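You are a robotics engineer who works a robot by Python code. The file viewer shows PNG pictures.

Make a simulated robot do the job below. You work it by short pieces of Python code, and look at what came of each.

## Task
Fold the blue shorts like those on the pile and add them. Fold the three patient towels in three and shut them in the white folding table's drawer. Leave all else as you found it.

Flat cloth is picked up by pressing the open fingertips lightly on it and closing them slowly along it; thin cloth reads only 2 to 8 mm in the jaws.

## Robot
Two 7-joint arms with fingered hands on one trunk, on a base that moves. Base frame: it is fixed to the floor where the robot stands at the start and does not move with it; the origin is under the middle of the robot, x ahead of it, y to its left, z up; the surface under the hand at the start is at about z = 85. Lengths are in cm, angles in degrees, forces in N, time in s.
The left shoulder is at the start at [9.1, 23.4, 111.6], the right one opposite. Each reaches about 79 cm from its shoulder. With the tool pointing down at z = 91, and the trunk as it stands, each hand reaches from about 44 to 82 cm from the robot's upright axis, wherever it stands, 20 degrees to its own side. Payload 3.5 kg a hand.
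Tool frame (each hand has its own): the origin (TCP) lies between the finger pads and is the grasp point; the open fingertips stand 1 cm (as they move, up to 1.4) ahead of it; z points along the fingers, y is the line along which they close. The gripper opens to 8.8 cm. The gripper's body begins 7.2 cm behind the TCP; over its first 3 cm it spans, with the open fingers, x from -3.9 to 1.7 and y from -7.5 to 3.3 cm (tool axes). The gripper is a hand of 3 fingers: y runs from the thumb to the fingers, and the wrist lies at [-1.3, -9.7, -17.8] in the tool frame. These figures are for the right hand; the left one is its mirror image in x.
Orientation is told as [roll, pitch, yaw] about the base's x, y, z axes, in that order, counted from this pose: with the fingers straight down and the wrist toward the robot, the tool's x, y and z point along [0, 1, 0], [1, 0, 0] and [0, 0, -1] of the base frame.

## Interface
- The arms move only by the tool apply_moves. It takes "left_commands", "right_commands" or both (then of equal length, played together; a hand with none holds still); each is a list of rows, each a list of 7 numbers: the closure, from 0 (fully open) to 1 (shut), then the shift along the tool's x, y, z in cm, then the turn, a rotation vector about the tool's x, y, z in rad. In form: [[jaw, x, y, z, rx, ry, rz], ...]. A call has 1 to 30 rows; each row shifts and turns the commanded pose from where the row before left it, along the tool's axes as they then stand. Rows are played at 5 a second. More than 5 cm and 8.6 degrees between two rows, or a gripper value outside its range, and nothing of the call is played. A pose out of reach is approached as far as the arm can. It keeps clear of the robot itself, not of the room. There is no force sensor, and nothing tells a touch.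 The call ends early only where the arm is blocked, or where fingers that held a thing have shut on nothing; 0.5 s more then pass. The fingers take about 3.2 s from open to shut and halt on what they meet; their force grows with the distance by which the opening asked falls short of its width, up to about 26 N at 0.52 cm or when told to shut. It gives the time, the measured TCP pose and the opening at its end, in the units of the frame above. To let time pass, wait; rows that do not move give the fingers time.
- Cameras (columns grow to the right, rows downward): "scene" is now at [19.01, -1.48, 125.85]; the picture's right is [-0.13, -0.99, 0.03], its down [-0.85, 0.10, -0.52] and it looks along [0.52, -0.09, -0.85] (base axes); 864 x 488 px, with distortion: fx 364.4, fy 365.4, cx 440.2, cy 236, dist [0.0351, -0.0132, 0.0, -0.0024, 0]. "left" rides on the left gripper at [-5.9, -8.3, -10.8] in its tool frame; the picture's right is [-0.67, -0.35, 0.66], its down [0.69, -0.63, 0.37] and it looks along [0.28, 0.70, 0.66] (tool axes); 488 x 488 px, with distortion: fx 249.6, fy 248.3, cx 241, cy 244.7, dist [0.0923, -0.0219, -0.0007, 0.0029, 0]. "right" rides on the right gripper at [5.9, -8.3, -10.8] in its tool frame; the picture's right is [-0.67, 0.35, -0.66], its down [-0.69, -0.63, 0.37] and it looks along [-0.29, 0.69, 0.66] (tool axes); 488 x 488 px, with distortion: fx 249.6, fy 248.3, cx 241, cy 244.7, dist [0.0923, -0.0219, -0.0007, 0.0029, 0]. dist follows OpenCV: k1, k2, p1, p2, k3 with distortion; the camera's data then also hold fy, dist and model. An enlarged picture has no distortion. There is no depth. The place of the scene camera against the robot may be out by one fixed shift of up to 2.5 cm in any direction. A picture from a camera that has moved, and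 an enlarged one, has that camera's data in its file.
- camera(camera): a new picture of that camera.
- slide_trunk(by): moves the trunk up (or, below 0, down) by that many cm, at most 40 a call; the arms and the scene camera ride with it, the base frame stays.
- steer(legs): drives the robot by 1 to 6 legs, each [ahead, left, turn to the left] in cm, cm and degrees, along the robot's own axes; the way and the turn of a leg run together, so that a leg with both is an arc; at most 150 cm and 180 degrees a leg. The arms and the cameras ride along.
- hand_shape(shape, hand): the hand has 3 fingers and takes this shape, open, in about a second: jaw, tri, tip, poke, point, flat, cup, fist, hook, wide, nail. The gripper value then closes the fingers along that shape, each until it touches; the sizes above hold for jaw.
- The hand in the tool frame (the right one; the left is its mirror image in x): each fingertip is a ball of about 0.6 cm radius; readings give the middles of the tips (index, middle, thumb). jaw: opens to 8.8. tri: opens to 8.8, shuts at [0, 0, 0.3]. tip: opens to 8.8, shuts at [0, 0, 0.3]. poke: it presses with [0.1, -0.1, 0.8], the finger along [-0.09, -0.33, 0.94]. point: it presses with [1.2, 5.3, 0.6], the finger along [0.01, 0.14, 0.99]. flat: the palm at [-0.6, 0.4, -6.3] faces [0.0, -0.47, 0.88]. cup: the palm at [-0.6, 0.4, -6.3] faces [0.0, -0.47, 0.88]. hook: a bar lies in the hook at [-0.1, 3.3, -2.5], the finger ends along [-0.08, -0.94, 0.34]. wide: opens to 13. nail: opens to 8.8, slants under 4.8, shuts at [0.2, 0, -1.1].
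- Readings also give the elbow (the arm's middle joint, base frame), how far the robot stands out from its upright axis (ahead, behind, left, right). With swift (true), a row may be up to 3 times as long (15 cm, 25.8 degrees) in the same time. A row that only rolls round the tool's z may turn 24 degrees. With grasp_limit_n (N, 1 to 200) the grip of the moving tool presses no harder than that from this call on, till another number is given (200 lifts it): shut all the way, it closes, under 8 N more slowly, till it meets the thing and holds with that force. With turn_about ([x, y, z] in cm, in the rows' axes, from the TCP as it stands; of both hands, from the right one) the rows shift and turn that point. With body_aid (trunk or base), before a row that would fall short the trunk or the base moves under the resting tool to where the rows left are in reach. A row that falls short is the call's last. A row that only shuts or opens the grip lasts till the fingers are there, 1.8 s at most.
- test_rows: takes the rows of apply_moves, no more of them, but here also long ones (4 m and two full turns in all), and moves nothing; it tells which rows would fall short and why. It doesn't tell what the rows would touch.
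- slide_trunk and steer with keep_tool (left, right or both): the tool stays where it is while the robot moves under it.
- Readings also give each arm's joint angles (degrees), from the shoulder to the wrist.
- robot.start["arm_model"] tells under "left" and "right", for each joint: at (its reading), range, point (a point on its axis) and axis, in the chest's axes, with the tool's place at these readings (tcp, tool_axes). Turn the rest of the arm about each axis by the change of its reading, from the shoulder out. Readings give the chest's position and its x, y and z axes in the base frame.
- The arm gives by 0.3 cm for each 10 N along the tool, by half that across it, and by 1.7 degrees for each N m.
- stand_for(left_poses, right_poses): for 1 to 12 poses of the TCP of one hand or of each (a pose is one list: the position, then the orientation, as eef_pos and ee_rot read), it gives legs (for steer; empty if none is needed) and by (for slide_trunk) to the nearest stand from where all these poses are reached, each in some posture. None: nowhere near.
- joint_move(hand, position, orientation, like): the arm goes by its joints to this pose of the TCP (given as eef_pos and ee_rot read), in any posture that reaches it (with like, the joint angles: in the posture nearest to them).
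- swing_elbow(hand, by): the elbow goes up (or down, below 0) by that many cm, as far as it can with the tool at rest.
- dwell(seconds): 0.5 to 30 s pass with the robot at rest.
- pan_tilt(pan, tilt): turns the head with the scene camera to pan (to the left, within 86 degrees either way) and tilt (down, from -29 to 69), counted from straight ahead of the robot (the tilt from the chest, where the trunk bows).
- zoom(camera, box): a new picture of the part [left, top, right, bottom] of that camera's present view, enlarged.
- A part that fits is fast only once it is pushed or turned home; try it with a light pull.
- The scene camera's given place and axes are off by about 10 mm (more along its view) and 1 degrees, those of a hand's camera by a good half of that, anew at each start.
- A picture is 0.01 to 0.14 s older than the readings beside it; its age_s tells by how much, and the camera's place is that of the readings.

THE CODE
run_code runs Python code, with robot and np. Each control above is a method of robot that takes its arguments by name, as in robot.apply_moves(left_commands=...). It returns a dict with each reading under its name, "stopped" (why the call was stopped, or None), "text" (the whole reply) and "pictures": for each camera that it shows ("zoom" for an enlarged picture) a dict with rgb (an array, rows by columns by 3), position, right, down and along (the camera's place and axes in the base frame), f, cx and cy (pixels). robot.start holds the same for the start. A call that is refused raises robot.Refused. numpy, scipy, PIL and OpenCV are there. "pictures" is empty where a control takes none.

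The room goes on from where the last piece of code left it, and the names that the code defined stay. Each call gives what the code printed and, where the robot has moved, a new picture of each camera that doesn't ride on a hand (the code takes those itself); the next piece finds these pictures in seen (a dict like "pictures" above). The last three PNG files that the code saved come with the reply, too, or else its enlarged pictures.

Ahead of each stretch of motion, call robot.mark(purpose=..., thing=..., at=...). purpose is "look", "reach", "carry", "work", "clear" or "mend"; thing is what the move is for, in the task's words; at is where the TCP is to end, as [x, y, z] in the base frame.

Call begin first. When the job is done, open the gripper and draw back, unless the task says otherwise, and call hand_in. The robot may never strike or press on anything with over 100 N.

Request:
begin()

```text
The code runs in /workdir/runs/start0.
time: 0.0
left_eef_pos: [47.09, 8.66, 92.49]
left_ee_rot: [-0.1, 0.0, -0.1]
left_opening: 8.77
left_shape: jaw
left_fingertips: [[-0.52, 4.89, 0.14], [0.86, 5.08, 0.33], [-0.01, -5.01, 0.13]]
left_joint angles: [97.5, 56.4, -80.8, 127.9, 85.4, -100.2, 128.4]
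left_elbow: [35.1, 38.3, 115.2]
right_eef_pos: [43.81, -25.59, 96.18]
right_ee_rot: [0.1, 0.0, 0.0]
right_opening: 8.77
right_shape: jaw
right_fingertips: [[0.53, 4.89, 0.23], [-0.91, 4.99, 0.3], [0.05, -5.02, 0.05]]
right_joint angles: [-25.4, 130.3, 36.1, 134.0, -125.8, 55.1, -112.7]
right_elbow: [17.2, -46.5, 126.9]
trunk travel left (down, up): [-18.4, 27.0]
robot x, y, heading: [0.14, 0.08, -0.3]
stands out: [54.0, 23.0, 45.0, 54.0]
chest position: [3.15, -0.06, 110.49]
chest axes: [[0.9808, 0.0001, -0.195], [0.0, 1.0, 0.0006], [0.195, -0.0006, 0.9808]]
head pan, tilt: [-7.6, 47.3]
at 0 s; pictures: scene
```

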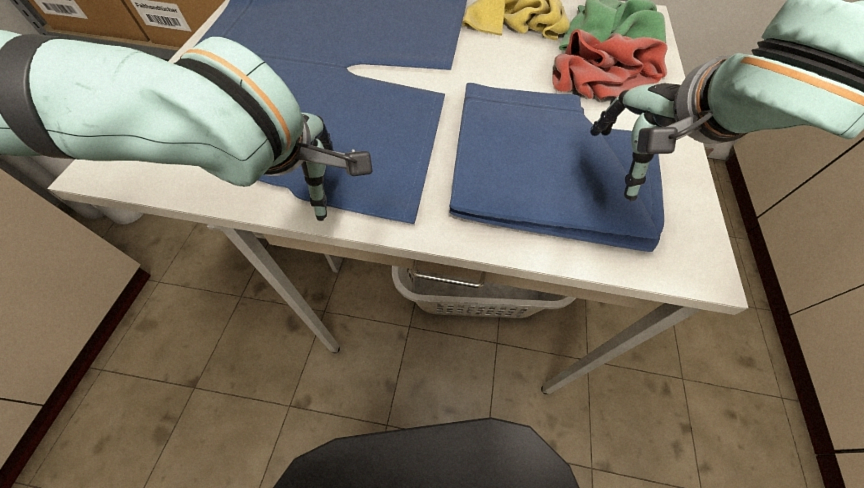

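```python
import json
print(robot.start.keys())
print({k:(v if k not in('pictures','text') else None) for k,v in robot.start.items()})
p=robot.start['pictures']['scene']
print({k:v for k,v in p.items() if k!='rgb'})
from PIL import Image
for c in ['left','right']:
    r=robot.camera(camera=c)
    q=r['pictures'][c]
    Image.fromarray(q['rgb']).save(f'{c}.png')
    print({k:v for k,v in q.items() if k!='rgb'})
```

```text
dict_keys(['stopped', 'text', 'time', 'left_eef_pos', 'left_ee_rot', 'left_opening', 'left_shape', 'left_fingertips', 'left_joint angles', 'left_elbow', 'right_eef_pos', 'right_ee_rot', 'right_opening', 'right_shape', 'right_fingertips', 'right_joint angles', 'right_elbow', 'trunk travel left (down, up)', 'robot x, y, heading', 'stands out', 'chest position', 'chest axes', 'head pan, tilt', 'pictures', 'arm_model'])
{'stopped': None, 'text': None, 'time': 0.0, 'left_eef_pos': [47.09, 8.66, 92.49], 'left_ee_rot': [-0.1, 0.0, -0.1], 'left_opening': 8.77, 'left_shape': 'jaw', 'left_fingertips': [[-0.52, 4.89, 0.14], [0.86, 5.08, 0.33], [-0.01, -5.01, 0.13]], 'left_joint angles': [97.5, 56.4, -80.8, 127.9, 85.4, -100.2, 128.4], 'left_elbow': [35.1, 38.3, 115.2], 'right_eef_pos': [43.81, -25.59, 96.18], 'right_ee_rot': [0.1, 0.0, 0.0], 'right_opening': 8.77, 'right_shape': 'jaw', 'right_fingertips': [[0.53, 4.89, 0.23], [-0.91, 4.99, 0.3], [0.05, -5.02, 0.05]], 'right_joint angles': [-25.4, 130.3, 36.1, 134.0, -125.8, 55.1, -112.7], 'right_elbow': [17.2, -46.5, 126.9], 'trunk travel left (down, up)': [-18.4, 27.0], 'robot x, y, heading': [0.14, 0.08, -0.3], 'stands out': [54.0, 23.0, 45.0, 54.0], 'chest position': [3.15, -0.06, 110.49], 'chest axes': [[0.9808, 0.0001, -0.195], [0.0, 1.0, 0.0006], [0.195, -0.0006, 0.9808]], 'head pan, tilt': [-7.6, 47.3], 'pictures':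 None, 'arm_model': {'left': {'at': [97.55, 56.35, -80.84, 127.89, 85.41, -100.21, 128.36], 'range': [[-66.0, 170.0], [-23.0, 147.0], [-147.0, 147.0], [2.0, 144.0], [-164.0, 164.0], [-164.0, 164.0], [-172.0, 172.0]], 'point': [[3.63, 17.36, 0.06], [5.6, 23.44, 2.21], [12.53, 28.62, 4.8], [30.44, 38.38, 10.84], [33.25, 29.26, 9.94], [33.24, 10.1, 6.6], [37.36, 10.08, 2.95]], 'axis': [[0.0008, -0.9555, -0.295], [-0.1344, -0.2924, 0.9468], [-0.7678, -0.5733, -0.2861], [0.2325, 0.1668, -0.9582], [0.0004, 0.9852, 0.1716], [-0.8232, 0.539, -0.1782], [-0.7486, 0.0039, 0.663]], 'slides': [False, False, False, False, False, False, False], 'tcp': [46.27, 8.76, -8.9], 'tool_axes': [[0.0027, 1.0, -0.0028], [0.98, -0.0021, 0.1989], [0.1988, -0.0033, -0.98]]}, 'right': {'at': [-25.39, 130.29, 36.12, 134.03, -125.76, 55.14, -112.67], 'range': [[-66.0, 170.0], [-23.0, 147.0], [-147.0, 147.0], [2.0, 144.0], [-164.0, 164.0], [-164.0, 164.0], [-172.0, 172.0]], 'point': [[3.63, -17.24, 0.08], [2.77, -23.92, 0.26], [4.27, -30.91, 5.79], [10.55, -46.46, 18.88], [18.1, -40.89, 16.88], [29.3, -26.75, 9.62], [33.41, -26.75, 5.97]], 'axis': [[-0.0011, -0.9552, 0.296], [-0.9047, 0.127, 0.4067], [0.1662, -0.7737, 0.6114], [-0.2163, 0.5763, 0.7881], [0.5762, 0.727, -0.3735], [-0.1562, 0.3343, -0.9295], [0.7479, -0.0001, -0.6638]], 'slides': [False, False, False, False, False, False, False], 'tcp': [42.31, -25.48, -5.9], 'tool_axes': [[0.0005, 1.0, 0.0004], [0.9802, -0.0005, 0.1978], [0.1978, 0.0003, -0.9802]]}}}
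{'position': array([ 19.01,  -1.48, 125.85]), 'right': array([-0.1292, -0.9913,  0.0251]), 'down': array([-0.8467,  0.0971, -0.5231]), 'along': array([ 0.5161, -0.0888, -0.8519]), 'f': 364.4, 'cx': 440.2, 'cy': 236.0, 'fy': 365.4, 'dist': array([ 0.0351, -0.0132,  0.    , -0.0024,  0.    ]), 'model': 'radial', 'age_s': 0.124}
{'position': array([ 38.82,   2.8 , 103.36]), 'right': array([-0.3495, -0.6715, -0.6535]), 'down': array([-0.627 ,  0.6859, -0.3694]), 'along': array([ 0.6962,  0.2806, -0.6607]), 'f': 249.6, 'cx': 241.0, 'cy': 244.7, 'fy': 248.3, 'dist': array([ 0.0923, -0.0219, -0.0007,  0.0029,  0.    ]), 'model': 'radial', 'age_s': 0.122}
{'position': array([ 35.46, -19.67, 106.86]), 'right': array([ 0.3476, -0.6702,  0.6557]), 'down': array([-0.6303, -0.6848, -0.3658]), 'along': array([ 0.6943, -0.2861, -0.6605]), 'f': 249.6, 'cx': 241.0, 'cy': 244.7, 'fy': 248.3, 'dist': array([ 0.0923, -0.0219, -0.0007,  0.0029,  0.    ]), 'model': 'radial', 'age_s': 0.129}
at 0 s; pictures: left.png, right.png
```

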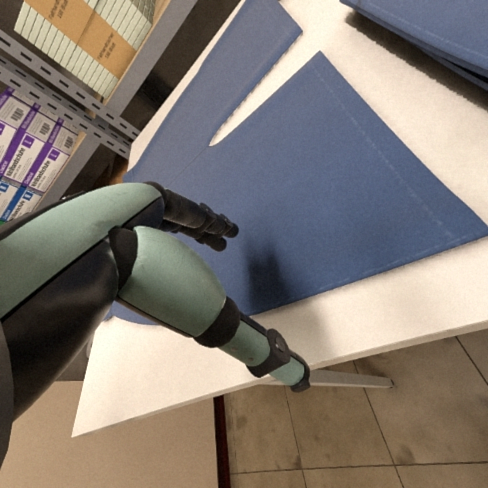

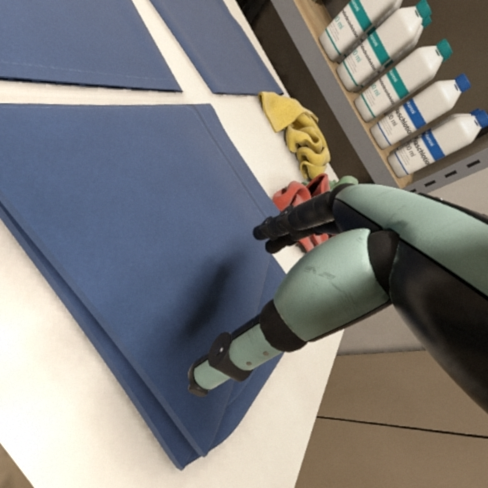

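```python
import cv2
from scipy.spatial.transform import Rotation as Rot
def save(p,name,scale=1):
    im=Image.fromarray(p['rgb'])
    if scale!=1: im=im.resize((int(im.width*scale),int(im.height*scale)),Image.LANCZOS)
    im.save(name)
def ray(p,u,v):
    fx=p['f']; fy=p.get('fy',fx)
    K=np.array([[fx,0,p['cx']],[0,fy,p['cy']],[0,0,1.]])
    d=p.get('dist',None)
    if d is None: d=np.zeros(5)
    xy=cv2.undistortPoints(np.array([[[u,v]]],float),K,np.array(d,float))[0,0]
    r=xy[0]*np.array(p['right'])+xy[1]*np.array(p['down'])+np.array(p['along'])
    return np.array(p['position'],float),r/np.linalg.norm(r)
def onz(p,u,v,z=85):
    o,r=ray(p,u,v)
    return o+r*(z-o[2])/r[2]
def proj(p,P):
    P=np.atleast_2d(np.array(P,float))-p['position']
    R=np.array([p['right'],p['down'],p['along']])
    c=P@R.T
    fx=p['f']; fy=p.get('fy',fx)
    K=np.array([[fx,0,p['cx']],[0,fy,p['cy']],[0,0,1.]])
    d=p.get('dist',None)
    if d is None: d=np.zeros(5)
    uv,_=cv2.projectPoints(c,np.zeros(3),np.zeros(3),K,np.array(d,float))
    return uv[:,0,:]
def tri(obs):
    A=np.zeros((3,3));b=np.zeros(3)
    for p,u,v in obs:
        o,r=ray(p,u,v); M=np.eye(3)-np.outer(r,r); A+=M;b+=M@o
    X=np.linalg.solve(A,b)
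    res=[np.linalg.norm(np.cross(X-ray(p,u,v)[0],ray(p,u,v)[1])) for p,u,v in obs]
    return X,res
S0=robot.start['pictures']['scene']
L0=robot.camera(camera='left')['pictures']['left']
R0=robot.camera(camera='right')['pictures']['right']
robot.mark(purpose='look',thing='the table with shorts, pile and towels',at=[47.09,8.66,92.49])
r=robot.pan_tilt(pan=0,tilt=28)
print(r['text'])
```

```text
time: 1.2
left_eef_pos: [47.12, 8.67, 92.5]
left_ee_rot: [-0.1, 0.0, -0.1]
left_opening: 8.77
left_shape: jaw
left_fingertips: [[-0.52, 4.89, 0.14], [0.86, 5.08, 0.33], [-0.01, -5.01, 0.13]]
left_joint angles: [97.6, 56.4, -80.8, 127.8, 85.5, -100.2, 128.2]
left_elbow: [35.1, 38.3, 115.2]
right_eef_pos: [43.83, -25.62, 96.21]
right_ee_rot: [0.1, 0.1, 0.0]
right_opening: 8.77
right_shape: jaw
right_fingertips: [[0.53, 4.89, 0.23], [-0.91, 4.99, 0.3], [0.05, -5.02, 0.05]]
right_joint angles: [-25.3, 130.2, 36.1, 133.9, -125.5, 55.1, -112.9]
right_elbow: [17.2, -46.6, 126.9]
trunk travel left (down, up): [-18.4, 27.0]
robot x, y, heading: [0.14, 0.08, -0.3]
stands out: [54.0, 23.0, 45.0, 54.0]
chest position: [3.15, -0.06, 110.49]
chest axes: [[0.9808, 0.0001, -0.195], [0.0, 1.0, 0.0006], [0.195, -0.0006, 0.9808]]
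head pan, tilt: [0.1, 28.0]
at 1 s; pictures: scene
```

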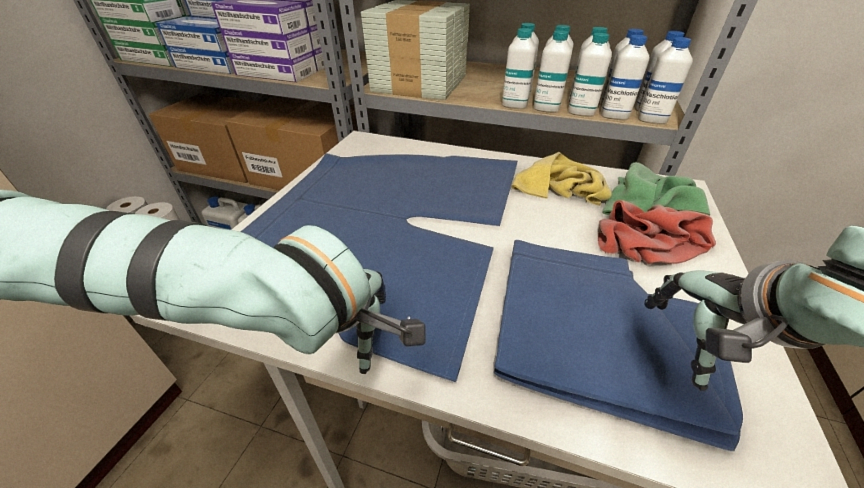

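```python
S1=seen['scene']
def zoom(box,name,cam='scene'):
    z=robot.zoom(camera=cam,box=box)['pictures']['zoom']
    save(z,name); return z
Z1=zoom([470,210,790,470],'z1.png')
Z2=zoom([490,130,750,290],'z2.png')
Z3=zoom([220,120,540,400],'z3.png')
print(Z1['rgb'].shape,{k:v for k,v in Z1.items() if k!='rgb'})
```

```text
(486, 864, 3) {'position': array([ 2.1840e+01, -6.0000e-02,  1.2934e+02]), 'right': array([ 1.1e-03, -1.0e+00, -8.0e-04]), 'down': array([-6.321e-01, -1.000e-04, -7.749e-01]), 'along': array([ 0.7749,  0.0014, -0.6321]), 'f': 690.8, 'cx': 76.7, 'cy': 49.0, 'age_s': 0.108}
at 1 s; pictures: z1.png, z2.png, z3.png
```

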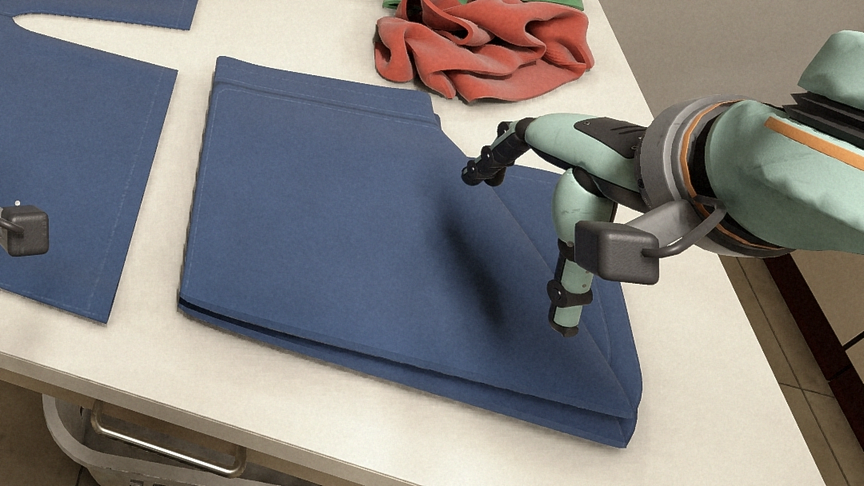

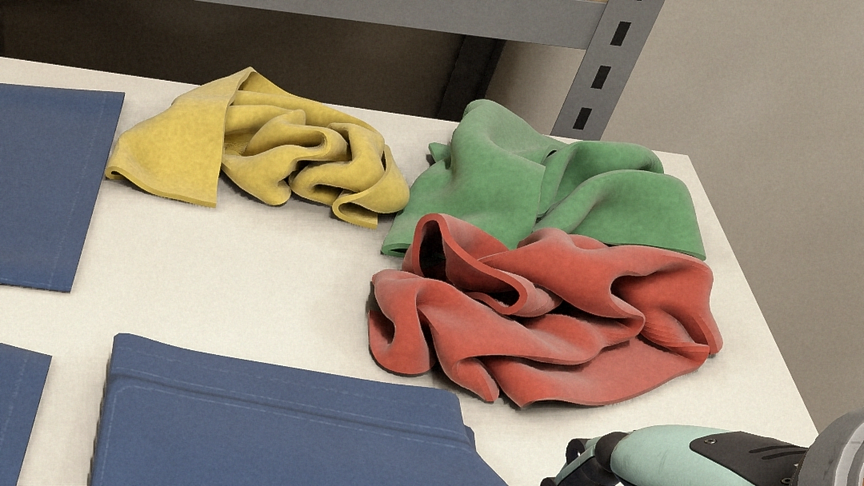

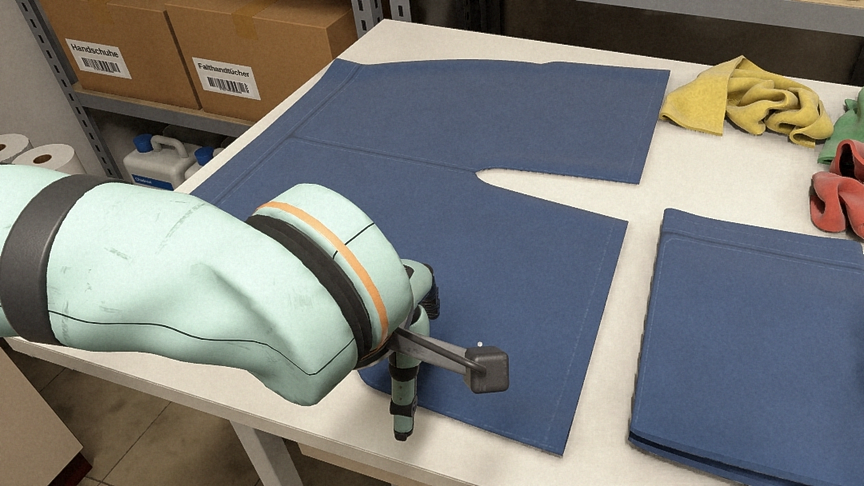

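```python
from PIL import ImageDraw
def ortho(p,z=85,xr=(25,125),yr=(-65,75),s=7,name=None,grid=True):
    H=int((xr[1]-xr[0])*s);W=int((yr[1]-yr[0])*s)
    xs=xr[1]-(np.arange(H)+.5)/s; ys=yr[1]-(np.arange(W)+.5)/s
    X,Y=np.meshgrid(xs,ys,indexing='ij')
    P=np.stack([X,Y,np.full_like(X,z)],-1).reshape(-1,3)-p['position']
    R=np.array([p['right'],p['down'],p['along']]); c=P@R.T
    ok=c[:,2]>1e-3
    x=c[:,0]/np.maximum(c[:,2],1e-3);y=c[:,1]/np.maximum(c[:,2],1e-3)
    d=p.get('dist',None)
    if d is not None:
        r2=x*x+y*y; ok&=r2<3.0
        k=1+d[0]*r2+d[1]*r2*r2+d[4]*r2**3
        x,y=x*k+2*d[2]*x*y+d[3]*(r2+2*x*x), y*k+d[2]*(r2+2*y*y)+2*d[3]*x*y
    u=(x*p['f']+p['cx']);v=(y*p.get('fy',p['f'])+p['cy'])
    u[~ok]=-10
    im=cv2.remap(p['rgb'],u.reshape(H,W).astype(np.float32),v.reshape(H,W).astype(np.float32),cv2.INTER_CUBIC)
    im=Image.fromarray(im)
    if grid:
        dr=ImageDraw.Draw(im,'RGBA')
        st=10 if s<12 else 5
        for gx in range(int(np.ceil(xr[0]/st))*st,int(xr[1])+1,st):
            dr.line([(0,(xr[1]-gx)*s),(W,(xr[1]-gx)*s)],fill=(255,255,0,70)); dr.text((2,(xr[1]-gx)*s),str(gx),fill=(255,0,0,255))
        for gy in range(int(np.ceil(yr[0]/st))*st,int(yr[1])+1,st):
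            dr.line([((yr[1]-gy)*s,0),((yr[1]-gy)*s,H)],fill=(255,255,0,70)); dr.text(((yr[1]-gy)*s+2,2),str(gy),fill=(255,0,0,255))
    if name: im.save(name)
    return im
ortho(S0,name='o0.png');ortho(S1,name='o1.png');ortho(L0,name='o2.png')
```

```text
at 1 s; pictures: o0.png, o1.png, o2.png
```

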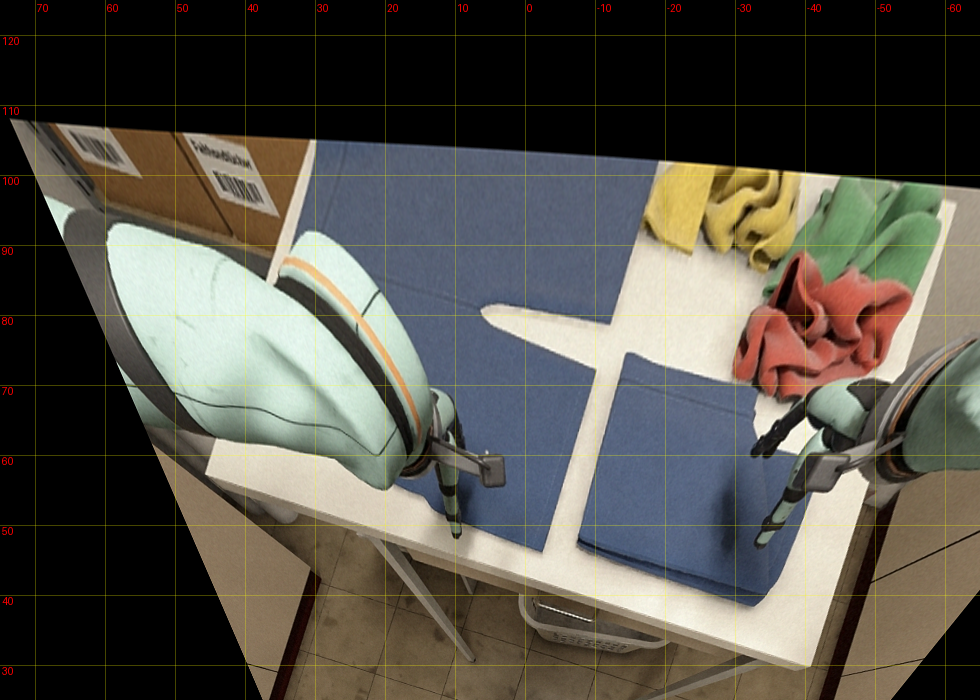

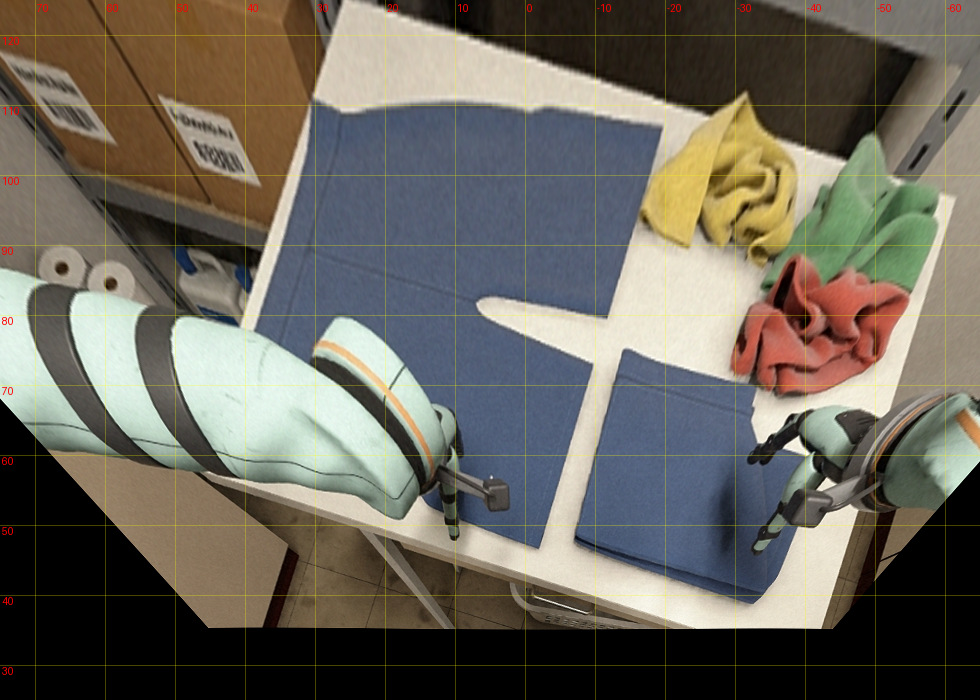

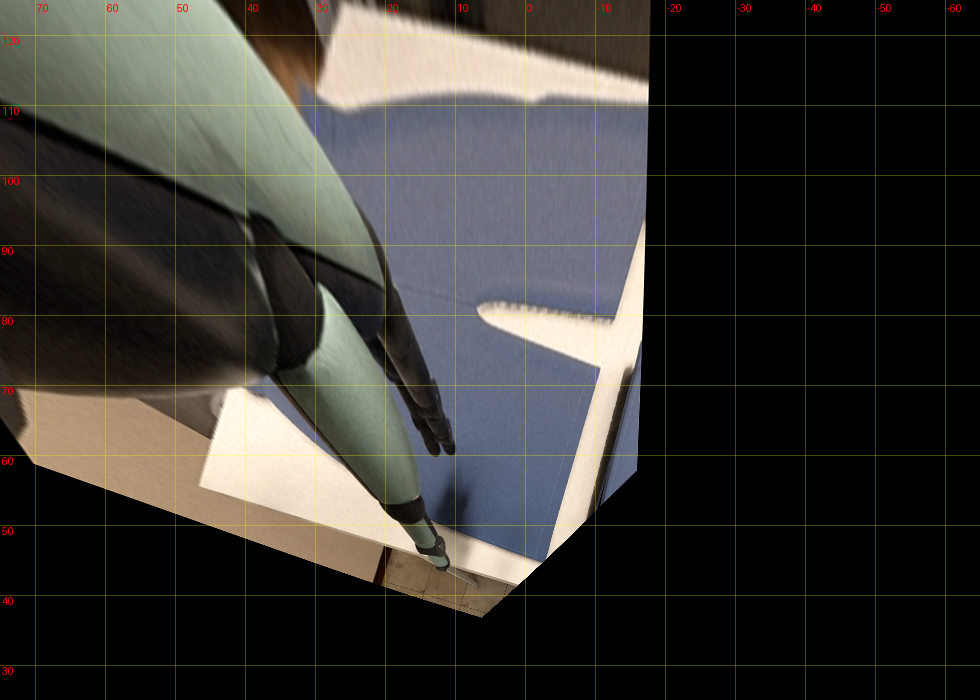

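```python
import time
ortho(S0,z=0,xr=(-20,160),yr=(-140,140),s=4,name='o0.png')
Z4=zoom([470,220,650,400],'z1.png')
Z5=zoom([600,330,780,470],'z2.png')
```

```text
at 1 s; pictures: o0.png, z1.png, z2.png
```

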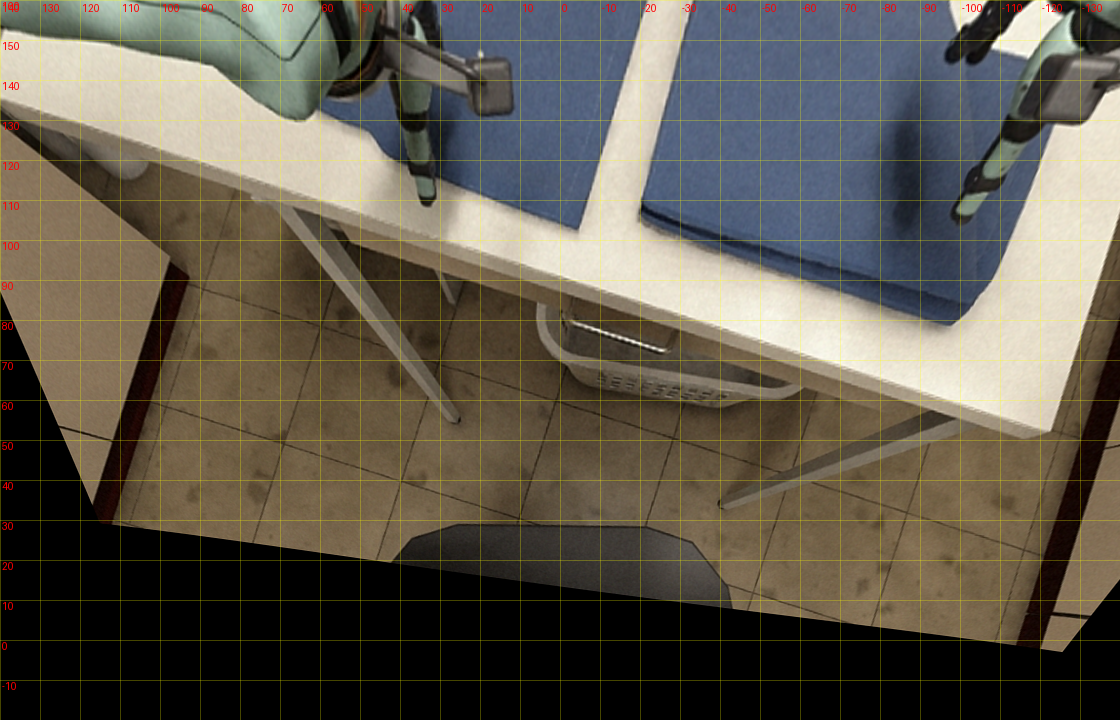

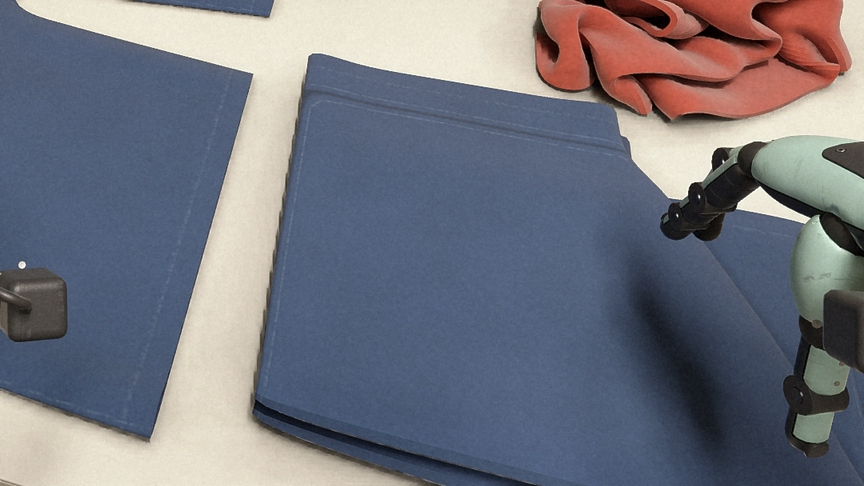

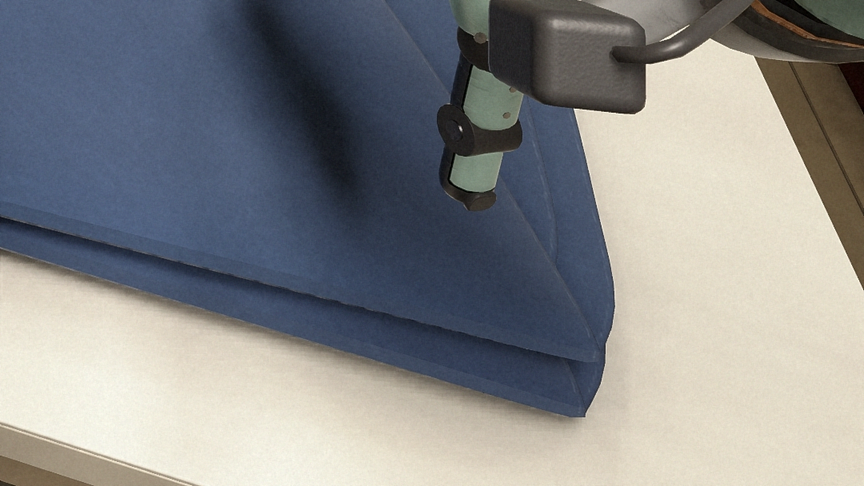

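```python
ZL=zoom([270,0,390,120],'z1.png','left')
ZR=zoom([150,50,310,210],'z2.png','right')
ZS=zoom([440,190,600,280],'z3.png')
for z in (ZL,ZR,ZS): print(z['rgb'].shape,z['f'],z['cx'],z['cy'])
```

```text
(488, 488, 3) 1057.6 -112.9 985.0
(488, 488, 3) 769.4 277.6 585.4
(486, 864, 3) 1974.2 0.8 248.4
at 1 s; pictures: z1.png, z2.png, z3.png
```

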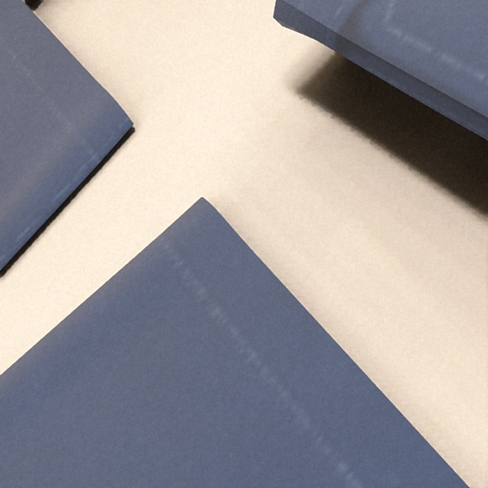

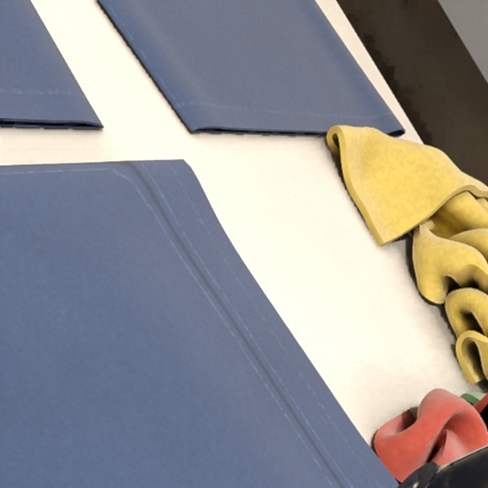

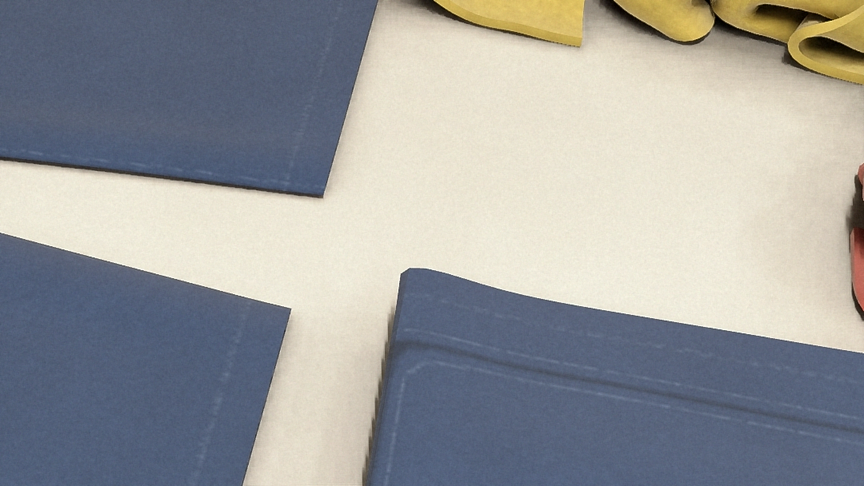

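```python
np.set_printoptions(precision=2,suppress=True,linewidth=160)
A=[(ZL,203,198),(ZR,102,127),(ZS,291,309)]
B=[(ZL,134,127),(ZR,191,132),(ZS,324,196)]
C=[(ZL,274,20),(ZR,184,160),(ZS,405,270)]
for o in (A,B,C):
    print(tri(o[:2]),tri(o), [onz(*k) for k in o])
print(tri([(ZR,380,245),(ZS,582,45)]))
def Rt(rpy):
    base=np.array([[0,1,0],[1,0,0],[0,0,-1.]]).T
    return Rot.from_euler('xyz',rpy,degrees=True).as_matrix()@base
def tips(r,h):
    return np.array(r[h+'_eef_pos'])+np.array(r[h+'_fingertips'])@Rt(r[h+'_ee_rot']).T
for h in('left','right'):
    T=tips(r,h); print(h,T,proj(S1,T))
ZT1=zoom([330,260,420,390],'z1.png');ZT2=zoom([630,270,740,400],'z2.png')
for z,h,n in((ZT1,'left','z1.png'),(ZT2,'right','z2.png')):
    im=Image.fromarray(z['rgb']);d=ImageDraw.Draw(im)
    for (u,v) in proj(z,tips(r,h)): d.ellipse([u-3,v-3,u+3,v+3],outline='red')
    print(proj(z,tips(r,h)))
    im.save(n)
```

```text
(array([ 70.37, -10.01,  86.02]), [np.float64(0.013928720100292459), np.float64(0.013928720100302211)]) (array([71.15, -9.9 , 85.85]), [np.float64(0.4177508104706929), np.float64(0.28259119080662076), np.float64(0.5785882596528571)]) [array([ 72.25, -10.77,  85.  ]), array([72.04, -9.54, 85.  ]), array([72.92, -9.9 , 85.  ])]
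(array([ 77.02, -11.89,  85.87]), [np.float64(0.00580677078043212), np.float64(0.0058067707804498265)]) (array([ 77.75, -11.81,  85.71]), [np.float64(0.34375948715549737), np.float64(0.19416766241420427), np.float64(0.43056401891328305)]) [array([ 78.94, -12.62,  85.  ]), array([ 78.73, -11.56,  85.  ]), array([ 79.24, -11.83,  85.  ])]
(array([ 70.58, -13.58,  87.84]), [np.float64(0.13641454615611148), np.float64(0.13641454615612522)]) (array([ 71.17, -13.49,  87.72]), [np.float64(0.448995173270735), np.float64(0.04451419213382274), np.float64(0.4763895433558989)]) [array([ 76.  , -16.43,  85.  ]), array([ 76.12, -12.62,  85.  ]), array([ 75.  , -14.13,  85.  ])]
(array([ 88.95, -23.47,  85.24]), [np.float64(0.02425088423187215), np.float64(0.024250884231882444)])
left [[52.01  8.14 92.36]
 [52.2   9.52 92.17]
 [42.11  8.67 92.37]] [[376.51 311.14]
 [366.12 310.95]
 [358.48 385.2 ]]
right [[ 48.72 -25.09  95.97]
 [ 48.82 -26.53  95.9 ]
 [ 38.81 -25.57  96.17]] [[660.09 314.07]
 [672.2  313.85]
 [716.98 399.08]]
[[437.07 192.07]
 [398.12 191.24]
 [371.11 467.43]]
[[340.96 165.62]
 [385.92 164.56]
 [549.37 480.24]]
at 1 s; pictures: z1.png, z2.png
```

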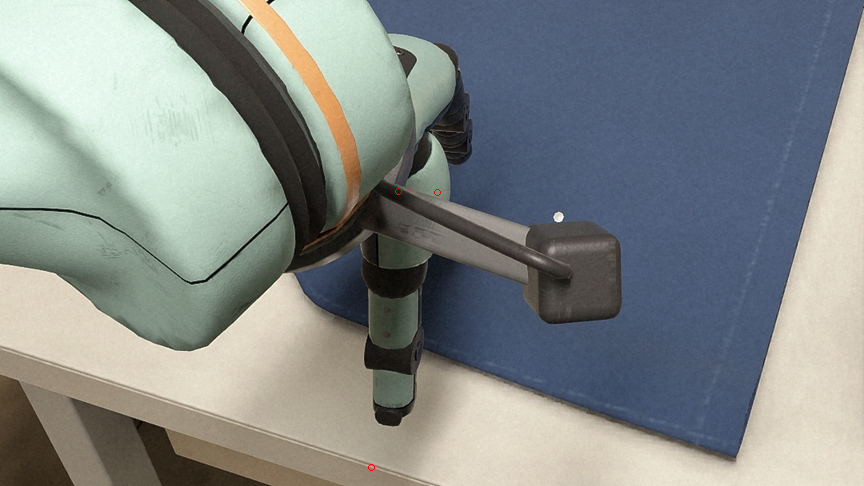

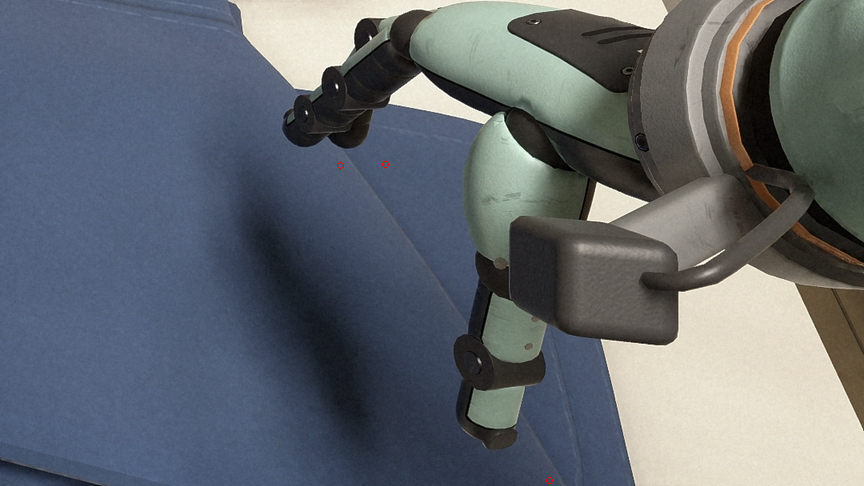

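```python
ZT3=zoom([170,200,370,400],'z1.png','left');ZT4=zoom([150,200,350,400],'z2.png','right')
for z,h,n in((ZT3,'left','z1.png'),(ZT4,'right','z2.png')):
    im=Image.fromarray(z['rgb']).resize((976,976),Image.LANCZOS);d=ImageDraw.Draw(im)
    for (u,v),T in zip(proj(z,tips(r,h)),tips(r,h)):
        rad=2*0.6*z['f']/np.dot(T-z['position'],z['along'])
        d.ellipse([2*u-rad,2*v-rad,2*u+rad,2*v+rad],outline='red')
    print(proj(z,tips(r,h)))
    im.save(n)
```

```text
[[141.71  92.84]
 [113.91 123.45]
 [293.65 446.31]]
[[259.89  88.31]
 [290.8  120.81]
 [114.7  438.07]]
at 1 s; pictures: z1.png, z2.png
```

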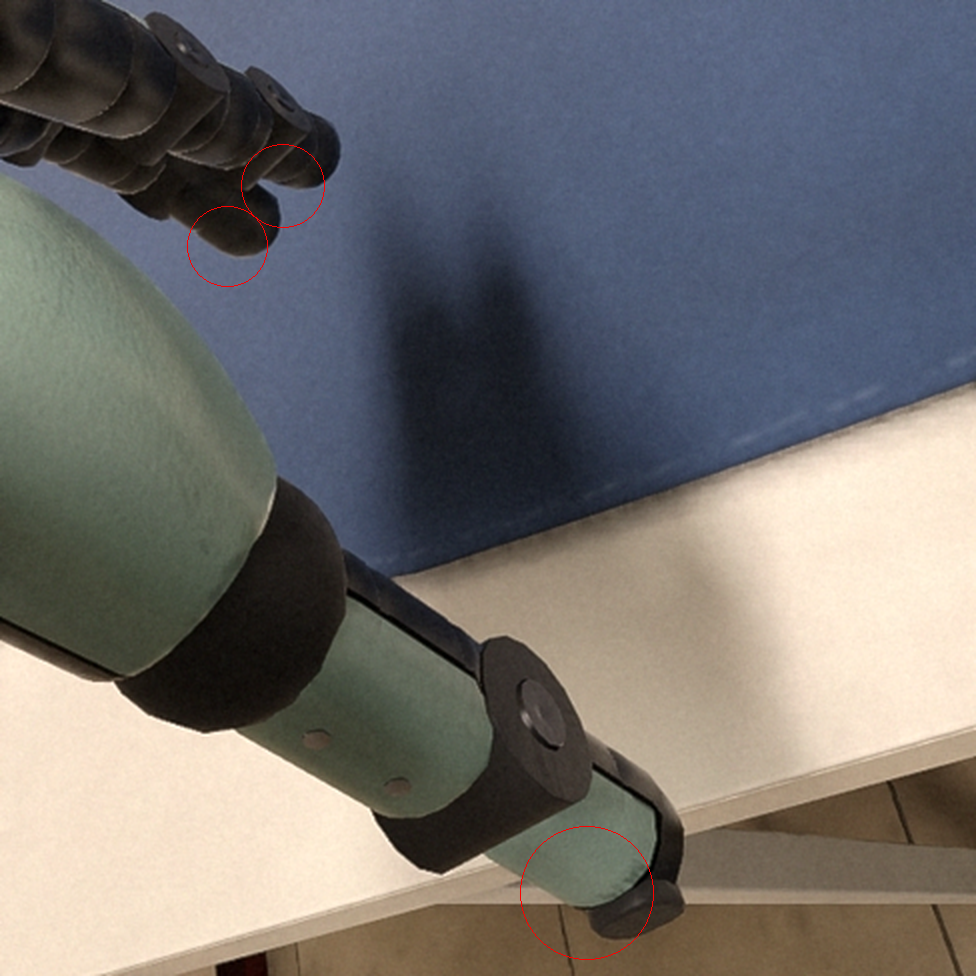

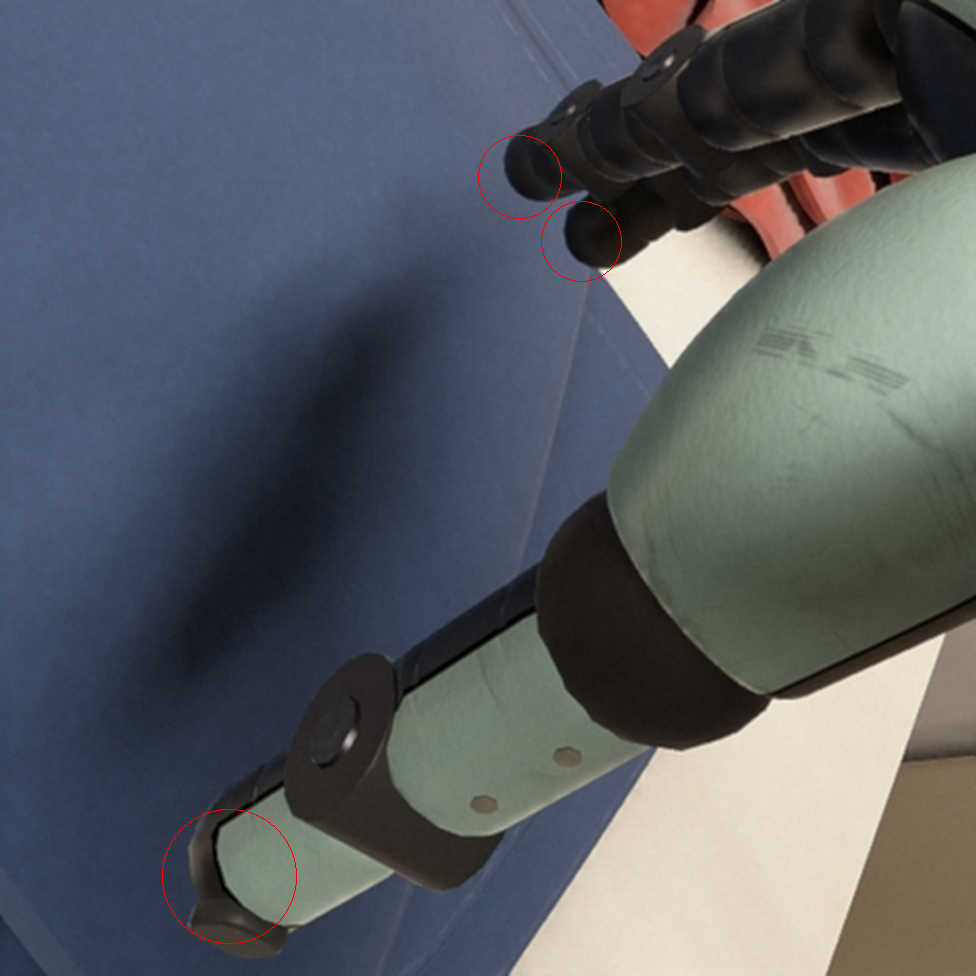

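```python
Za=zoom([20,300,220,488],'z1.png','left')
Zb=zoom([300,110,560,240],'z2.png')
Zc=zoom([368,150,488,270],'z3.png','left')
```

```text
at 1 s; pictures: z1.png, z2.png, z3.png
```

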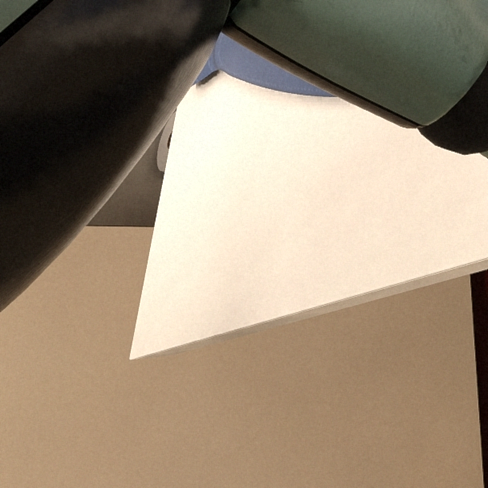

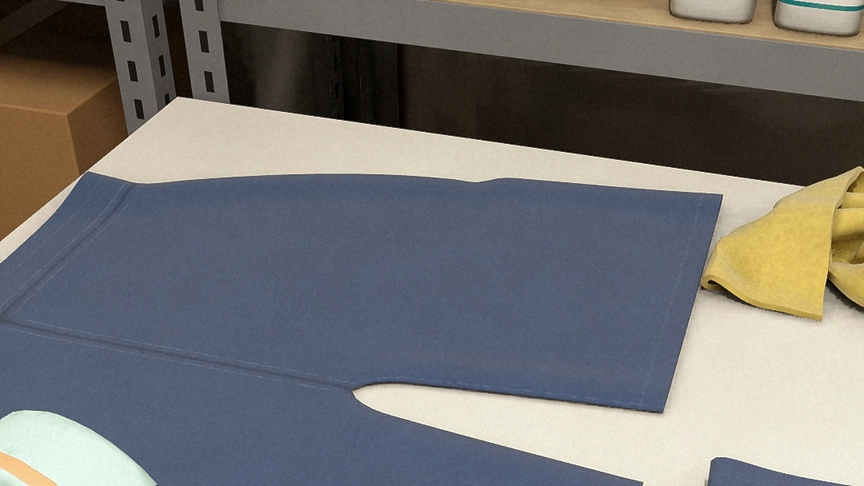

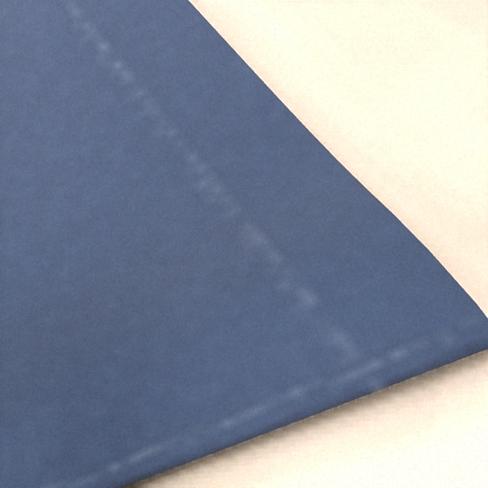

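```python
from scipy.optimize import least_squares
CAL={'scene':np.zeros(9),'left':np.zeros(9),'right':np.zeros(9)}
def corr(p,cam,head=0.0,cal=None):
    c=(cal or CAL)[cam]
    R=np.array([p['right'],p['down'],p['along']],float).T
    U,_,Vt=np.linalg.svd(R);R=U@Vt
    R2=R@Rot.from_rotvec(np.radians(c[3:6])).as_matrix()
    pos=np.array(p['position'],float)+R@c[:3]+Rot.from_euler('z',head,degrees=True).as_matrix()@c[6:9]
    q=dict(p);q.update(position=pos,right=R2[:,0],down=R2[:,1],along=R2[:,2]);return q
TL=tips(r,'left');TR=tips(r,'right')
KNOWN=[(ZT3,'left',0,TL[0],150,75,.06),(ZT3,'left',0,TL[1],121,109,.06),(ZT3,'left',0,TL[2],311,429,.1),
 (ZT4,'right',0,TR[0],270.5,82.5,.06),(ZT4,'right',0,TR[1],301,116.5,.06),(ZT4,'right',0,TR[2],126,436,.1),
 (ZT1,'scene',0,TL[2],392,405,.15),(ZT1,'scene',0,TL[0],455,147,.15),(ZT2,'scene',0,TR[2],492,425,.15),(ZT2,'scene',0,TR[0],302,128,.1),(ZT2,'scene',0,TR[1],350,130,.1)]
PTS={'A':[(ZL,'left',0,203,198),(ZR,'right',0,102,127),(ZS,'scene',0,291,309),(S0,'scene',0,445,94)],
'B':[(ZL,'left',0,134,127),(ZR,'right',0,191,132),(ZS,'scene',0,324,196),(S0,'scene',0,451,69)],
'Y':[(ZR,'right',0,380,245),(ZS,'scene',0,582,45)],
'F':[(ZR,'right',0,404,132),(Zb,'scene',0,722,195)],
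'TL':[(Za,'left',0,130,359),(S0,'scene',0,48,188)],
'crotch':[(L0,'left',0,209.5,146),(Zb,'scene',0,353,389),(S0,'scene',0,346,68.5)],
}
PLANE={'TL':[0], }
def bundle():
    names=list(PTS)
    X0=[tri([(corr(p,c,h),u,v) for p,c,h,u,v in PTS[n]])[0] for n in names]
    def f(x):
        cal={'scene':x[:9],'left':np.r_[x[9:15],0,0,0],'right':np.r_[x[15:21],0,0,0]}
        res=list(x[:9]/np.array([.6,.6,1,.6,.6,.6,1.3,1.3,1.3]))+list(x[9:15]/np.array([.35,.35,.5,.4,.4,.4]))+list(x[15:21]/np.array([.35,.35,.5,.4,.4,.4]))
        def e(p,c,h,X,u,v,s):
            o,rr=ray(corr(p,c,h,cal),u,v); d=X-o
            return list(np.cross(d,rr)/s)
        for p,c,h,X,u,v,s in KNOWN: res+=e(p,c,h,X,u,v,s)
        for i,n in enumerate(names):
            X=x[21+3*i:24+3*i]
            for p,c,h,u,v in PTS[n]: res+=e(p,c,h,X,u,v,.15)
        return np.array(res)
    s=least_squares(f,np.r_[CAL['scene'],CAL['left'][:6],CAL['right'][:6],np.ravel(X0)])
    x=s.x
    CAL['scene']=x[:9];CAL['left']=np.r_[x[9:15],0,0,0];CAL['right']=np.r_[x[15:21],0,0,0]
    print('cost',s.cost,CAL)
    for i,n in enumerate(names): print(n,x[21+3*i:24+3*i])
    return s
s=bundle()
```

```text
cost 7.116481541485843 {'scene': array([-0.08,  0.15, -1.4 , -0.25, -0.18, -0.58, -1.02,  0.04,  0.07]), 'left': array([-0.23,  0.4 ,  0.29, -0.21, -0.05,  0.3 ,  0.  ,  0.  ,  0.  ]), 'right': array([-0.23,  0.15,  0.2 ,  0.04, -0.14,  0.02,  0.  ,  0.  ,  0.  ])}
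A [71.05 -9.71 85.22]
B [ 77.79 -11.65  85.1 ]
Y [ 87.56 -23.29  85.39]
F [104.21 -19.12  85.75]
TL [55.62 47.31 84.85]
crotch [79.88  7.38 84.92]
at 1 s; pictures: none, as the robot has not moved
```

```python
cS0=corr(S0,'scene');cS1=corr(S1,'scene')
ZT=85.0
c_fl=onz(cS0,48,188,ZT);c_fr=onz(cS0,747.5,307.5,ZT);c_bl=onz(corr(Zb,'scene'),178,97,ZT);c_br=onz(corr(Z2,'scene'),688,155,ZT)
print(c_fl,c_fr,c_bl,c_br)
print(np.linalg.norm(c_fl-c_fr),np.linalg.norm(c_bl-c_br),np.linalg.norm(c_fl-c_bl),np.linalg.norm(c_fr-c_br))
ev=(c_fl-c_fr+c_bl-c_br);ev/=np.linalg.norm(ev)
TH=np.degrees(np.arctan2(ev[1],ev[0]))-90;print(TH, np.degrees(np.arctan2(*(c_bl-c_fl+c_br-c_fr)[[1,0]])))
O=(c_fl+c_fr)/2;O[2]=0
RT=Rot.from_euler('z',TH,degrees=True).as_matrix()
def W(P): return np.array(P,float)@RT.T+O
def T(P): return (np.array(P,float)-O)@RT
def tcam(p):
    q=dict(p);q.update(position=T(p['position']),right=np.array(p['right'])@RT,down=np.array(p['down'])@RT,along=np.array(p['along'])@RT);return q
print(T([0,0,0]))
ortho(tcam(cS0),z=85.3,xr=(-15,80),yr=(-55,55),s=9,name='o0.png');ortho(tcam(cS1),z=85.3,xr=(-15,80),yr=(-55,55),s=9,name='o1.png')
ortho(tcam(corr(R0,'right')),z=87.3,xr=(-5,45),yr=(-50,5),s=14,name='o2.png')
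```

```text
[55.53 47.17 85.  ] [ 28.42 -41.63  85.  ] [123.1   26.45  85.  ] [ 96.22 -62.31  85.  ]
92.84288359387001 92.73674358748183 70.66913528198943 70.88273772438728
-16.910534536009095 -17.00731309409095
[-39.36 -14.86   0.  ]
at 1 s; pictures: o0.png, o1.png, o2.png
```

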